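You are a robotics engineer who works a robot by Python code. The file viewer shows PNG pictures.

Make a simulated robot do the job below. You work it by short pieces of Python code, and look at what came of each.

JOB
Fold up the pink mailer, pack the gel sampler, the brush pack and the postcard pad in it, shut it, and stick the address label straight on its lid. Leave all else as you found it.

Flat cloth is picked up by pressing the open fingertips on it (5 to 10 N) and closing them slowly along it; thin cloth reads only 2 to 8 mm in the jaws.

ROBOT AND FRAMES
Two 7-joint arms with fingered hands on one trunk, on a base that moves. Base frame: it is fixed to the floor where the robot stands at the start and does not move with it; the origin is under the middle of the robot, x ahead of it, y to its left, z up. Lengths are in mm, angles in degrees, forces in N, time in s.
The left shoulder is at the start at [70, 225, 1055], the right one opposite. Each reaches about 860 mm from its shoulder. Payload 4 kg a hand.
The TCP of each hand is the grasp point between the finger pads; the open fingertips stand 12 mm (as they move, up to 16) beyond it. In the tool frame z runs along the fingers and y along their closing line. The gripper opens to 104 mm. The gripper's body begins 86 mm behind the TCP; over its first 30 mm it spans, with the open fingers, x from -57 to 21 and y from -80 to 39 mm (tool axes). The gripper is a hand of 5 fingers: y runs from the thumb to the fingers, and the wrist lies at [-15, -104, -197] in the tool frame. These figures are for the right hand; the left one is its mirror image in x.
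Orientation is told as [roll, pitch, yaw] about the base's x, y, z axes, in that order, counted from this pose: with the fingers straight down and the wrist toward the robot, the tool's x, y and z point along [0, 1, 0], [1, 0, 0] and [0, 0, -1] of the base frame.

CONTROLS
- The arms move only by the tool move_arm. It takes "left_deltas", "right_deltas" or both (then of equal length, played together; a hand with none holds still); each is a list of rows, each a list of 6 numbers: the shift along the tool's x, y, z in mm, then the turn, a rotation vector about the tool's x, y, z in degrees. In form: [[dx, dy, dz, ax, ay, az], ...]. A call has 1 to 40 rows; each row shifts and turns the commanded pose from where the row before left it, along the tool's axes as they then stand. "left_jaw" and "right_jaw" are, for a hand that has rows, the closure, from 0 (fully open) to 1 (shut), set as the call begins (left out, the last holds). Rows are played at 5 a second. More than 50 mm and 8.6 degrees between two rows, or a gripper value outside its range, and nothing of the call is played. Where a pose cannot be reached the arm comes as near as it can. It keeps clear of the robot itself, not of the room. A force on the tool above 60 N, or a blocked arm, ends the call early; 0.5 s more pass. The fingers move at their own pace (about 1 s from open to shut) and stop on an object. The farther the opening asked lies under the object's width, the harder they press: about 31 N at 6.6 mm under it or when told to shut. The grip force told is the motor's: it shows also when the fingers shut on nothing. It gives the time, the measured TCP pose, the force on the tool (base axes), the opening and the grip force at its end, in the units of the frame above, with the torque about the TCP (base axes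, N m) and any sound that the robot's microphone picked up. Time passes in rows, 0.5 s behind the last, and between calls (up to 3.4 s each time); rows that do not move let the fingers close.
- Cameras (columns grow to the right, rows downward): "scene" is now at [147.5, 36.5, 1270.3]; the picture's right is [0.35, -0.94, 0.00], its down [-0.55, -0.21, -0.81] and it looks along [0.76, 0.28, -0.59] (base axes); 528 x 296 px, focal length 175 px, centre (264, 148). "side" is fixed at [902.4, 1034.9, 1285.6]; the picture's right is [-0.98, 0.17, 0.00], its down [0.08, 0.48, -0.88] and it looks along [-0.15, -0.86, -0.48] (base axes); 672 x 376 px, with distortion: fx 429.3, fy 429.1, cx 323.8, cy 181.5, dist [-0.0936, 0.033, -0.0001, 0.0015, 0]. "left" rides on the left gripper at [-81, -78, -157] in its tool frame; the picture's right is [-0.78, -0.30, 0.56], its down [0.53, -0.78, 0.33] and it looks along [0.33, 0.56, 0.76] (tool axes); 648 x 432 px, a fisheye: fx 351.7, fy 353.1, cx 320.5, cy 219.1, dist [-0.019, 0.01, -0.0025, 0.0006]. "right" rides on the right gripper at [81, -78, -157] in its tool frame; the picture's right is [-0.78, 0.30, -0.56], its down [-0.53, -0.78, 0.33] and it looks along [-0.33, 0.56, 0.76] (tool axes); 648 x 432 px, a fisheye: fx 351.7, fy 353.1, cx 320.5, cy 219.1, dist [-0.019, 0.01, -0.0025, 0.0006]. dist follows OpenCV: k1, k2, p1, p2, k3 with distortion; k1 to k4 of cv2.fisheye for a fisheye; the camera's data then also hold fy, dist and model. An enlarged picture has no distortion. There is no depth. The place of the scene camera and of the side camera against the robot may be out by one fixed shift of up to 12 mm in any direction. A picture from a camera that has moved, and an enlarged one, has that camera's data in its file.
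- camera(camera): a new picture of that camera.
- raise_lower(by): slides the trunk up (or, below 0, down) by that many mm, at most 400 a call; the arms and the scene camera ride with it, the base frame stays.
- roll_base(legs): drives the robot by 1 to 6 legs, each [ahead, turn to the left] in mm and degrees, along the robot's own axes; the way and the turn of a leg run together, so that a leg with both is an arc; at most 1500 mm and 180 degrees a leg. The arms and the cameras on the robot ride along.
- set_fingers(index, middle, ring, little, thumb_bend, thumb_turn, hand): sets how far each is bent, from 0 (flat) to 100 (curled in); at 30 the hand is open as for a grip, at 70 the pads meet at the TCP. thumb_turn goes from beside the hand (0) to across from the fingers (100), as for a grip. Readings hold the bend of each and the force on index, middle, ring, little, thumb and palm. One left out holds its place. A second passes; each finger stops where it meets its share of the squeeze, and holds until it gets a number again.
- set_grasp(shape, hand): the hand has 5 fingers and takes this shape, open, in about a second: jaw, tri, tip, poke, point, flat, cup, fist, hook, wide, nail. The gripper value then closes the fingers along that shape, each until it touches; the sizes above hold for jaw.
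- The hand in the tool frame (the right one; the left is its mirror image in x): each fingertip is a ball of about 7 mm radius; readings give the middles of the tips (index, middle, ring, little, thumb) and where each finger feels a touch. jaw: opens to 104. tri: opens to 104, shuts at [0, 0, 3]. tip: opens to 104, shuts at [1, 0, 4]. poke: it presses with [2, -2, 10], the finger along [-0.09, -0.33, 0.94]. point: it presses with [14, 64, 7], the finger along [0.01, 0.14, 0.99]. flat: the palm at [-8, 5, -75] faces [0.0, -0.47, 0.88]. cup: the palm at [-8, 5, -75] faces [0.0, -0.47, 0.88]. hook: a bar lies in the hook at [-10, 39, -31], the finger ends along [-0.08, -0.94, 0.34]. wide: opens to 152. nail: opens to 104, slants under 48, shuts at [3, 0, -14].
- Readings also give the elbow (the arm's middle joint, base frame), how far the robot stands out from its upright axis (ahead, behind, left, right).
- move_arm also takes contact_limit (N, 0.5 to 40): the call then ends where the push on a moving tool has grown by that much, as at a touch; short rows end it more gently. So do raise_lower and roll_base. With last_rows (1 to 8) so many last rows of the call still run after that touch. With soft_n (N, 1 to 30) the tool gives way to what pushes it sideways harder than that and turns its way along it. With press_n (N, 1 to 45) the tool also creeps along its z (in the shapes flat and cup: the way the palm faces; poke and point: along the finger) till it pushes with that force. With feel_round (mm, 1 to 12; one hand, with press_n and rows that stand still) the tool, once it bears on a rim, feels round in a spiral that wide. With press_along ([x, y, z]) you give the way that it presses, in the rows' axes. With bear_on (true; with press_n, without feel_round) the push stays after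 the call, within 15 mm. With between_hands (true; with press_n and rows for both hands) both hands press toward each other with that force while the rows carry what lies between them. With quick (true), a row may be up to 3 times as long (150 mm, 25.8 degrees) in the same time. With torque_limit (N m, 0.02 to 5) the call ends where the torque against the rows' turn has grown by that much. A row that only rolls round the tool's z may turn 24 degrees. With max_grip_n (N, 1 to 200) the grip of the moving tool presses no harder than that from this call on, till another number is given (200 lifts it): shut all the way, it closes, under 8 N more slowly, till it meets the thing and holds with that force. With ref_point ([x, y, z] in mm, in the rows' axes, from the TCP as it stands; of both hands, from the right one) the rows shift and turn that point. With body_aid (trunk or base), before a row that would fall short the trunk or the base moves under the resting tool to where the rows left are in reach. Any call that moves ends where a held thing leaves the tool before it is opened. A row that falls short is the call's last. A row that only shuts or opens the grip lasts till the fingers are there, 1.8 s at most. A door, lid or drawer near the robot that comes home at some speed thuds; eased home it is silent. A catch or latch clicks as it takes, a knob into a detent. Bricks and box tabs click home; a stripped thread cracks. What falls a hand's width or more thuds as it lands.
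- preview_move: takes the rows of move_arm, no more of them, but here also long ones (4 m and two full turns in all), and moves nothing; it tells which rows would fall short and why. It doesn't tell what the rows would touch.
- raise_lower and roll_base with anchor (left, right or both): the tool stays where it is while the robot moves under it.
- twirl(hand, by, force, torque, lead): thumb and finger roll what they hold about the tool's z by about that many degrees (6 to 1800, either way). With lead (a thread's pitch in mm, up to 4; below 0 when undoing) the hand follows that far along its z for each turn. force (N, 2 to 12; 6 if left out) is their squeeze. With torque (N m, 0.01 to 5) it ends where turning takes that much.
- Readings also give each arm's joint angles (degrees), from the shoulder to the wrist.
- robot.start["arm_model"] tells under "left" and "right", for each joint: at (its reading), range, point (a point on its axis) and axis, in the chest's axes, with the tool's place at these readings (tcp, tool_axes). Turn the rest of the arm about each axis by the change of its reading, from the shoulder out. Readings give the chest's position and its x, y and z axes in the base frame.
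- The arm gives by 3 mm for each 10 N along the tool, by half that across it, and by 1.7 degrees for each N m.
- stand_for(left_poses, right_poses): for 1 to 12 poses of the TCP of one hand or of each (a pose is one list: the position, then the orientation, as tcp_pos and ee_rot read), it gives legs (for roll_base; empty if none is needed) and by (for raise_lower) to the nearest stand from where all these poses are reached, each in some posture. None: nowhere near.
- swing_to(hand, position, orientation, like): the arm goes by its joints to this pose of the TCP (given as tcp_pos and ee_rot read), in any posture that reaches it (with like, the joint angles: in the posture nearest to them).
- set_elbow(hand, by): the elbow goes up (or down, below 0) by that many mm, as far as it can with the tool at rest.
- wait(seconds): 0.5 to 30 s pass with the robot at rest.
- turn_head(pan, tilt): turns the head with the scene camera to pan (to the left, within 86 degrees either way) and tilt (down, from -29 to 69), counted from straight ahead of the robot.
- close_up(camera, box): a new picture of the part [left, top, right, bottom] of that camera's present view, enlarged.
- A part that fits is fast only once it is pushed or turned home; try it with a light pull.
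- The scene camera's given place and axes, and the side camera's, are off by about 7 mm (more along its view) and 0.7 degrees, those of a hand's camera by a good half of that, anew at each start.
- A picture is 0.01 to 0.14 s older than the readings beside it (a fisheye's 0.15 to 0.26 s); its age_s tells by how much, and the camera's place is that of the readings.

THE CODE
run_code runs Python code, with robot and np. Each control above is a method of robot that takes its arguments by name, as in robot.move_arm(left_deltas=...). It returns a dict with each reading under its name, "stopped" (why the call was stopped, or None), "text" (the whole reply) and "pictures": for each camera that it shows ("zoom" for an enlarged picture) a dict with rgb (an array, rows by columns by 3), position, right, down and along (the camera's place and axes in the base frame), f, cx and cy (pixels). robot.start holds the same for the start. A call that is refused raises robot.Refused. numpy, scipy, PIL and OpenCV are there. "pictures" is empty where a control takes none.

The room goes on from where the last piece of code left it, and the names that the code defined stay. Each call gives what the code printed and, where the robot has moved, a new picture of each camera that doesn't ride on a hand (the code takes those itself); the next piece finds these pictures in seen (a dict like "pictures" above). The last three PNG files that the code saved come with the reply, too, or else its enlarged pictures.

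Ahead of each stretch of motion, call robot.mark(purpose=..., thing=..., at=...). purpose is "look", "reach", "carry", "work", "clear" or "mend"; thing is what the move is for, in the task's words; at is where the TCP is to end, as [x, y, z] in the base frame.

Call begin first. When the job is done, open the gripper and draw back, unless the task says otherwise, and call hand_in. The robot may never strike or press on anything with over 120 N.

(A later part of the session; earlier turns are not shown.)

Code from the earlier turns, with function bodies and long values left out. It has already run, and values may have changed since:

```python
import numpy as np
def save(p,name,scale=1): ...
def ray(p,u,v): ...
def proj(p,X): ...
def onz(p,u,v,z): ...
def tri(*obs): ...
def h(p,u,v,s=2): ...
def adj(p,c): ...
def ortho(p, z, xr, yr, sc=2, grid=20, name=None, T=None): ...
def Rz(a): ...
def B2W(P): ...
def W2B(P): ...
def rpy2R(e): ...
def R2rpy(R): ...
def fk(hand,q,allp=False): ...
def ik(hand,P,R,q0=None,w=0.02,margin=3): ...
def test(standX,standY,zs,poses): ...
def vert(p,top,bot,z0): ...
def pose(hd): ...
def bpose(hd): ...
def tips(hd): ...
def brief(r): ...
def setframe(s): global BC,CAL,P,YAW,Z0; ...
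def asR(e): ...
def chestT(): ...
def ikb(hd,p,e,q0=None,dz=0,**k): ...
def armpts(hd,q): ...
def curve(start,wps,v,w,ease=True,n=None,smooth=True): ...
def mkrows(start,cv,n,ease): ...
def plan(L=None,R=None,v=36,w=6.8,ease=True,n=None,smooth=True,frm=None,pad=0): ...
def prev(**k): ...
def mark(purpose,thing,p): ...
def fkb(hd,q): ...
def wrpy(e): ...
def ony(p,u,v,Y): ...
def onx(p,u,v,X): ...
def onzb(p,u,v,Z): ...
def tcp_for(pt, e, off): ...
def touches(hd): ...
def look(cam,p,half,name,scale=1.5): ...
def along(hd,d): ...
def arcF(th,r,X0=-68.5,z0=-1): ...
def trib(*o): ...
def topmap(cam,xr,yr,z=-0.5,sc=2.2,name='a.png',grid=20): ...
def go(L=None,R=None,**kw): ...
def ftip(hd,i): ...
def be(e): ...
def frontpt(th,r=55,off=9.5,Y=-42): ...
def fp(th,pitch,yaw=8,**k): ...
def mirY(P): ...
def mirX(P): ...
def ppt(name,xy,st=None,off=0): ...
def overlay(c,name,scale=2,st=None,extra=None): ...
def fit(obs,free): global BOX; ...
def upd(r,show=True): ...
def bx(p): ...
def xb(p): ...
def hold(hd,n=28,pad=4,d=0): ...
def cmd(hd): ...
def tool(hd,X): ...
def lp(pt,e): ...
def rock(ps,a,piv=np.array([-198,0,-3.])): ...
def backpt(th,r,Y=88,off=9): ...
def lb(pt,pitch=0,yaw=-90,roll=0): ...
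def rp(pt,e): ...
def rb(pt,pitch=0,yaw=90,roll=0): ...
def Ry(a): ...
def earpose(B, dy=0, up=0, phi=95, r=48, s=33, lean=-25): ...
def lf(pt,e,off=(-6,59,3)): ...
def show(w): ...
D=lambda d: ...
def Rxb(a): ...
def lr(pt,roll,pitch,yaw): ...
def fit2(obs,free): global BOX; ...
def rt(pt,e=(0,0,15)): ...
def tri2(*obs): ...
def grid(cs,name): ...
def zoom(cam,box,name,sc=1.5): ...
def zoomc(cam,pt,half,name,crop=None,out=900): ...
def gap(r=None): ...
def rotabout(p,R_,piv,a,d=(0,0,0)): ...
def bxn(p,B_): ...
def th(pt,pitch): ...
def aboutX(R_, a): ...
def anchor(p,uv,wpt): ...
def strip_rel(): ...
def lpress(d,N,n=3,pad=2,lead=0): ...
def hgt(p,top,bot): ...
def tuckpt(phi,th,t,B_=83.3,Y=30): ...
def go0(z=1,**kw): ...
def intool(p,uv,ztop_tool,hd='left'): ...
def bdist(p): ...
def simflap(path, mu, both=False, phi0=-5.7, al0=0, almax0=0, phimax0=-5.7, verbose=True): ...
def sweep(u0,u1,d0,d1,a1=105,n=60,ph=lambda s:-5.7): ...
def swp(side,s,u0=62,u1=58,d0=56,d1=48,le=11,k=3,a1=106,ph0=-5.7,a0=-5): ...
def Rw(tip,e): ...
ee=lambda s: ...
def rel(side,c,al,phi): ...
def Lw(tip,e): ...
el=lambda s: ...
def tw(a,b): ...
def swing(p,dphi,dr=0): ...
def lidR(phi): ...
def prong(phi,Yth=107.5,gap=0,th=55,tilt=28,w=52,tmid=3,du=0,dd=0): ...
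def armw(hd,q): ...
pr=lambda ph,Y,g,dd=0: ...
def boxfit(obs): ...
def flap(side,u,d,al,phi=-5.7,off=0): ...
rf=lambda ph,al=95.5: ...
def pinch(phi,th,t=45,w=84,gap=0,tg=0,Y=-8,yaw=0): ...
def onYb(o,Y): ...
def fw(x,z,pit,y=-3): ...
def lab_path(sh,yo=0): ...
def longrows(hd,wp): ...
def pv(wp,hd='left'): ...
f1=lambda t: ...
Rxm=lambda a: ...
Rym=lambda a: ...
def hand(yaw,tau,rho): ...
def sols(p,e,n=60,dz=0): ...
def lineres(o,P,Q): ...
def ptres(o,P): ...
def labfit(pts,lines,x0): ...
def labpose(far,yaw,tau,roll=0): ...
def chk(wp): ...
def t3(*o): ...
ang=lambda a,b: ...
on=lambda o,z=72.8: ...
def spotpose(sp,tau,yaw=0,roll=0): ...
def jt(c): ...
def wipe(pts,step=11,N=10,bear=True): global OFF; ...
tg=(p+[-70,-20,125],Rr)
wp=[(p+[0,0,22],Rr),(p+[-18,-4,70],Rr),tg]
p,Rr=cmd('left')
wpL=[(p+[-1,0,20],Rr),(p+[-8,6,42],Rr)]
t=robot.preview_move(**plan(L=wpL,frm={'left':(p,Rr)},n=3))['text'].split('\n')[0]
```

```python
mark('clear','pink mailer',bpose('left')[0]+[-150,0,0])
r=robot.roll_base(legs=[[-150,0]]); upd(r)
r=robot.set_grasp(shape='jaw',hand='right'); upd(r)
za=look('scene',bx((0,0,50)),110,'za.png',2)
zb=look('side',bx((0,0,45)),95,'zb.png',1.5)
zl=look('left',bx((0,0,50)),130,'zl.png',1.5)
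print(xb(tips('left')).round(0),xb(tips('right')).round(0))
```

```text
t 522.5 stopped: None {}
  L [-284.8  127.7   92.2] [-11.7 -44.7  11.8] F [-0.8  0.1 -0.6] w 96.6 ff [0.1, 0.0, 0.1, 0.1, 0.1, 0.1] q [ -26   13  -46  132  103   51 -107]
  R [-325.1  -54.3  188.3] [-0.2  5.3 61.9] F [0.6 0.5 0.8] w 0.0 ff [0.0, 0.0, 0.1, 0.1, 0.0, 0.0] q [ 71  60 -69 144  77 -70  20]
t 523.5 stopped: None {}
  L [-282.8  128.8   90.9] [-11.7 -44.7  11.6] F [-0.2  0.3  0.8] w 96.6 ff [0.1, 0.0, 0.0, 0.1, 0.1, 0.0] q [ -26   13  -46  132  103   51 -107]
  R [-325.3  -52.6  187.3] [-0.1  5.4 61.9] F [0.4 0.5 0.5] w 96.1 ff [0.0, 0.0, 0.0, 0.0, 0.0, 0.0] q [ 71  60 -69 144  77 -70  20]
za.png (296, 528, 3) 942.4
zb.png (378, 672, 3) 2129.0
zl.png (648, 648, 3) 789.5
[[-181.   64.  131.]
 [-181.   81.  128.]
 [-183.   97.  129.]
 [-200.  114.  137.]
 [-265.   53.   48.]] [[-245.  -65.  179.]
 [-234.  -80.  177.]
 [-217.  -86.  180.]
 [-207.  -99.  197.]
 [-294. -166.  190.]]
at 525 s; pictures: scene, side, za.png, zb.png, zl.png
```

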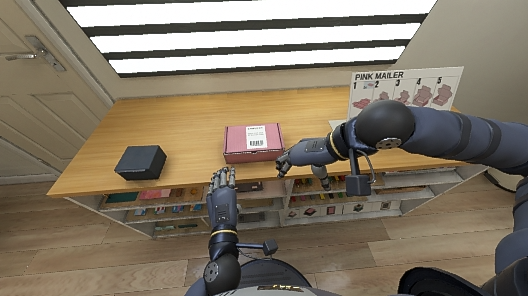

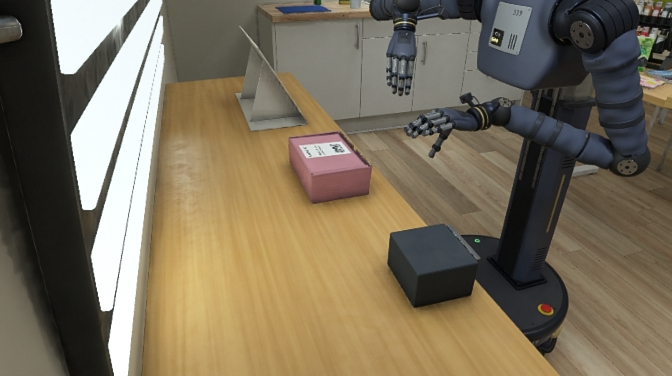

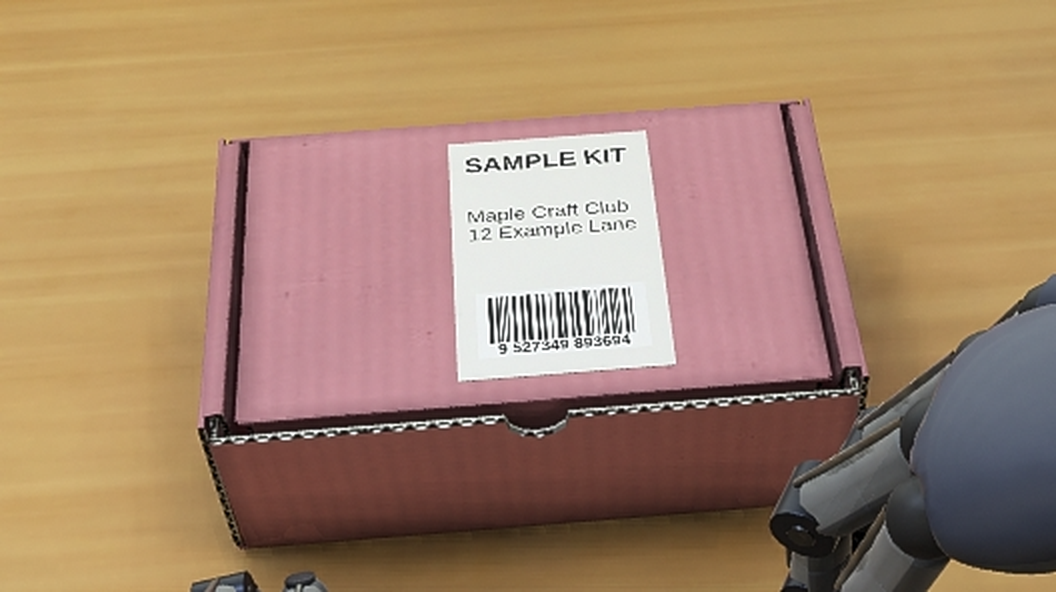

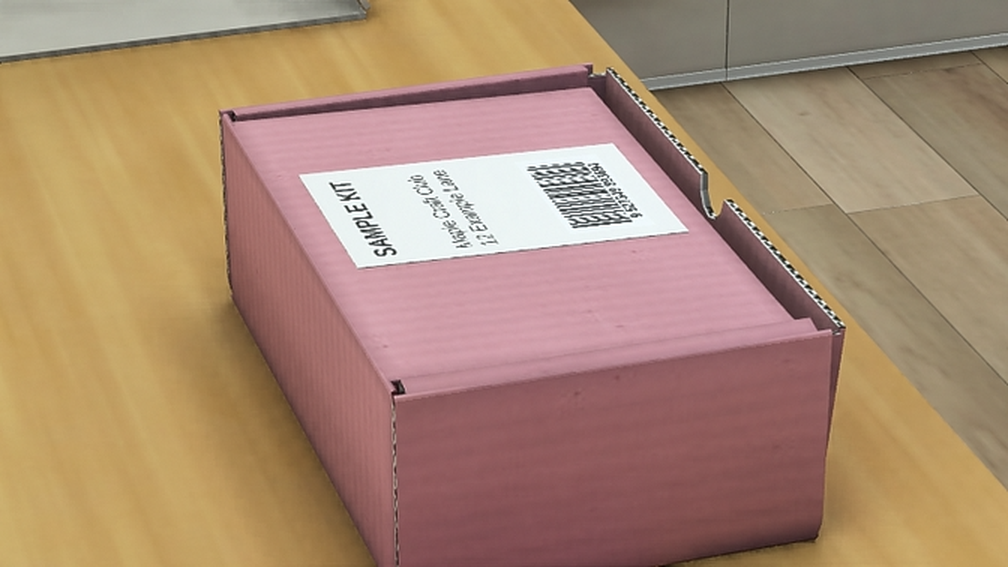

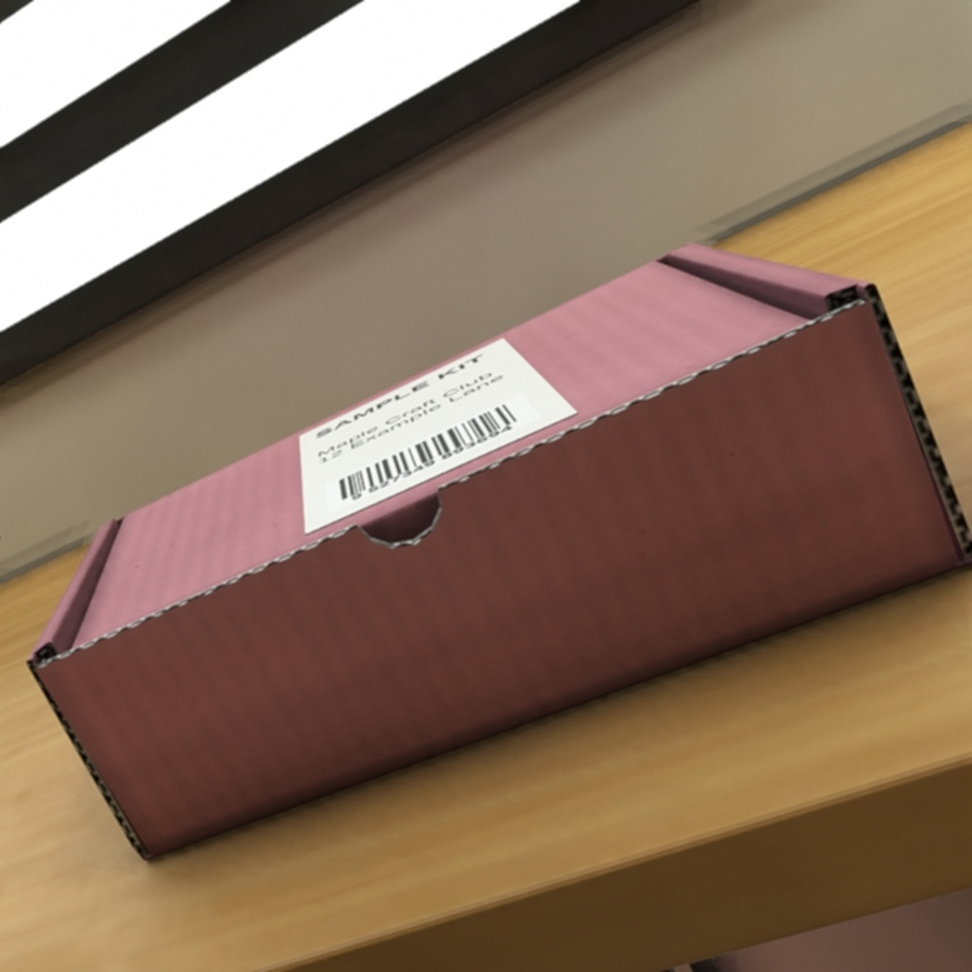

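```python
q={k:on(h(za,u,v,2),z) for k,u,v,z in [('FL',448,145,72),('FR',646,130,72),('NL',458,381,70),('NR',677,364,70),('lRL',250,141,72),('lRR',780,102,72),('lFL',236,421,70),('lFR',832,376,70)]}
print({k:v[:2].round(1).tolist() for k,v in q.items()})
print('label',round(ang(q['FL'],q['FR']),1),round(ang(q['NL'],q['NR']),1),'lid',round(ang(q['lRL'],q['lRR']),1),round(ang(q['lFL'],q['lFR']),1))
from PIL import Image
a=robot.start['pictures']['side']['rgb']; b=robot.camera(camera='side')['pictures']['side']['rgb']
Image.fromarray(np.vstack([a,b])).resize((1008,1128)).save('cmp.png')
```

```text
{'FL': [60.0, 26.6], 'FR': [61.2, -49.2], 'NL': [-54.2, 25.8], 'NR': [-53.5, -49.9], 'lRL': [69.2, 101.9], 'lRR': [72.0, -102.4], 'lFL': [-64.7, 101.1], 'lFR': [-63.7, -102.5]}
label 0.9 0.5 lid 0.8 0.3
at 527 s; pictures: cmp.png
```

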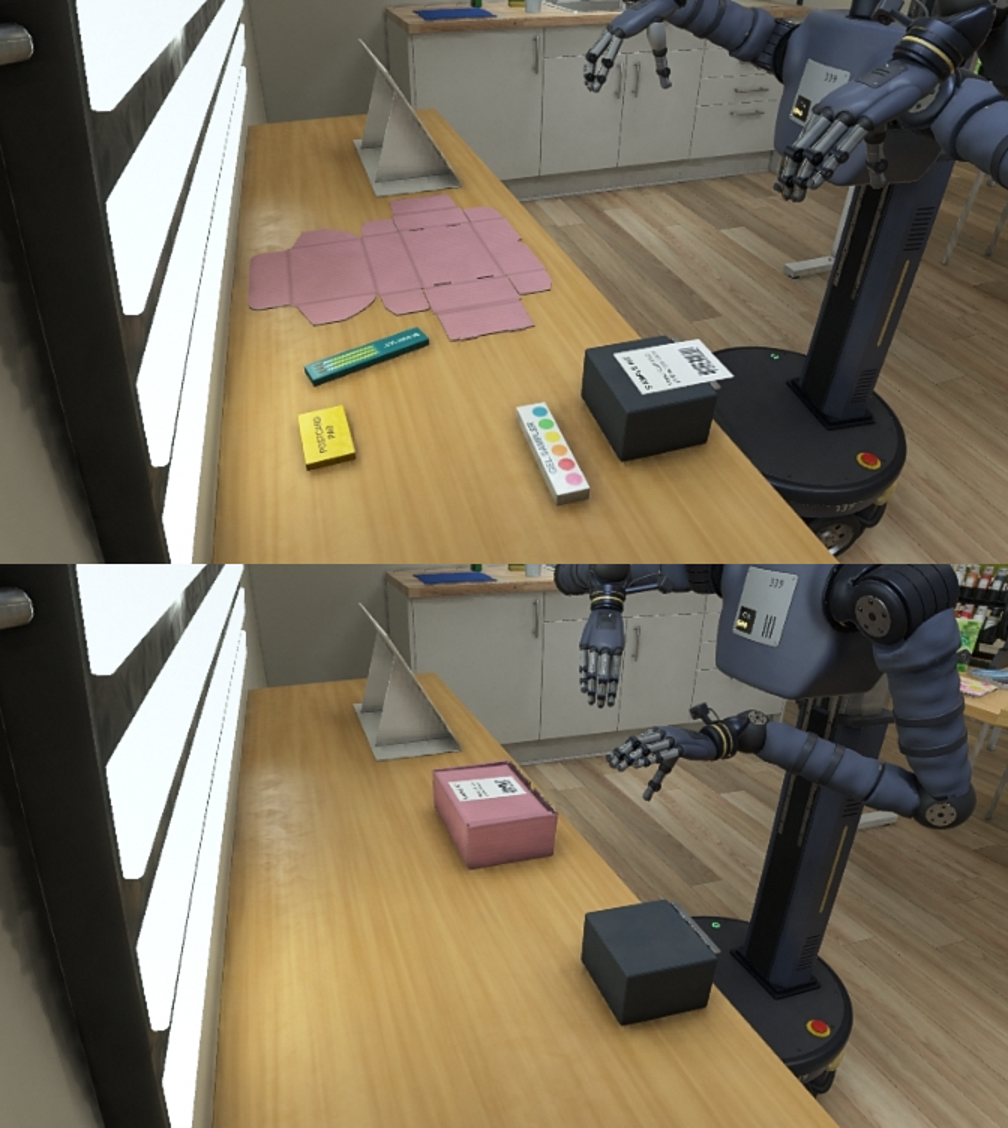

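Request:
hand_in()

```text
Handed in.
```

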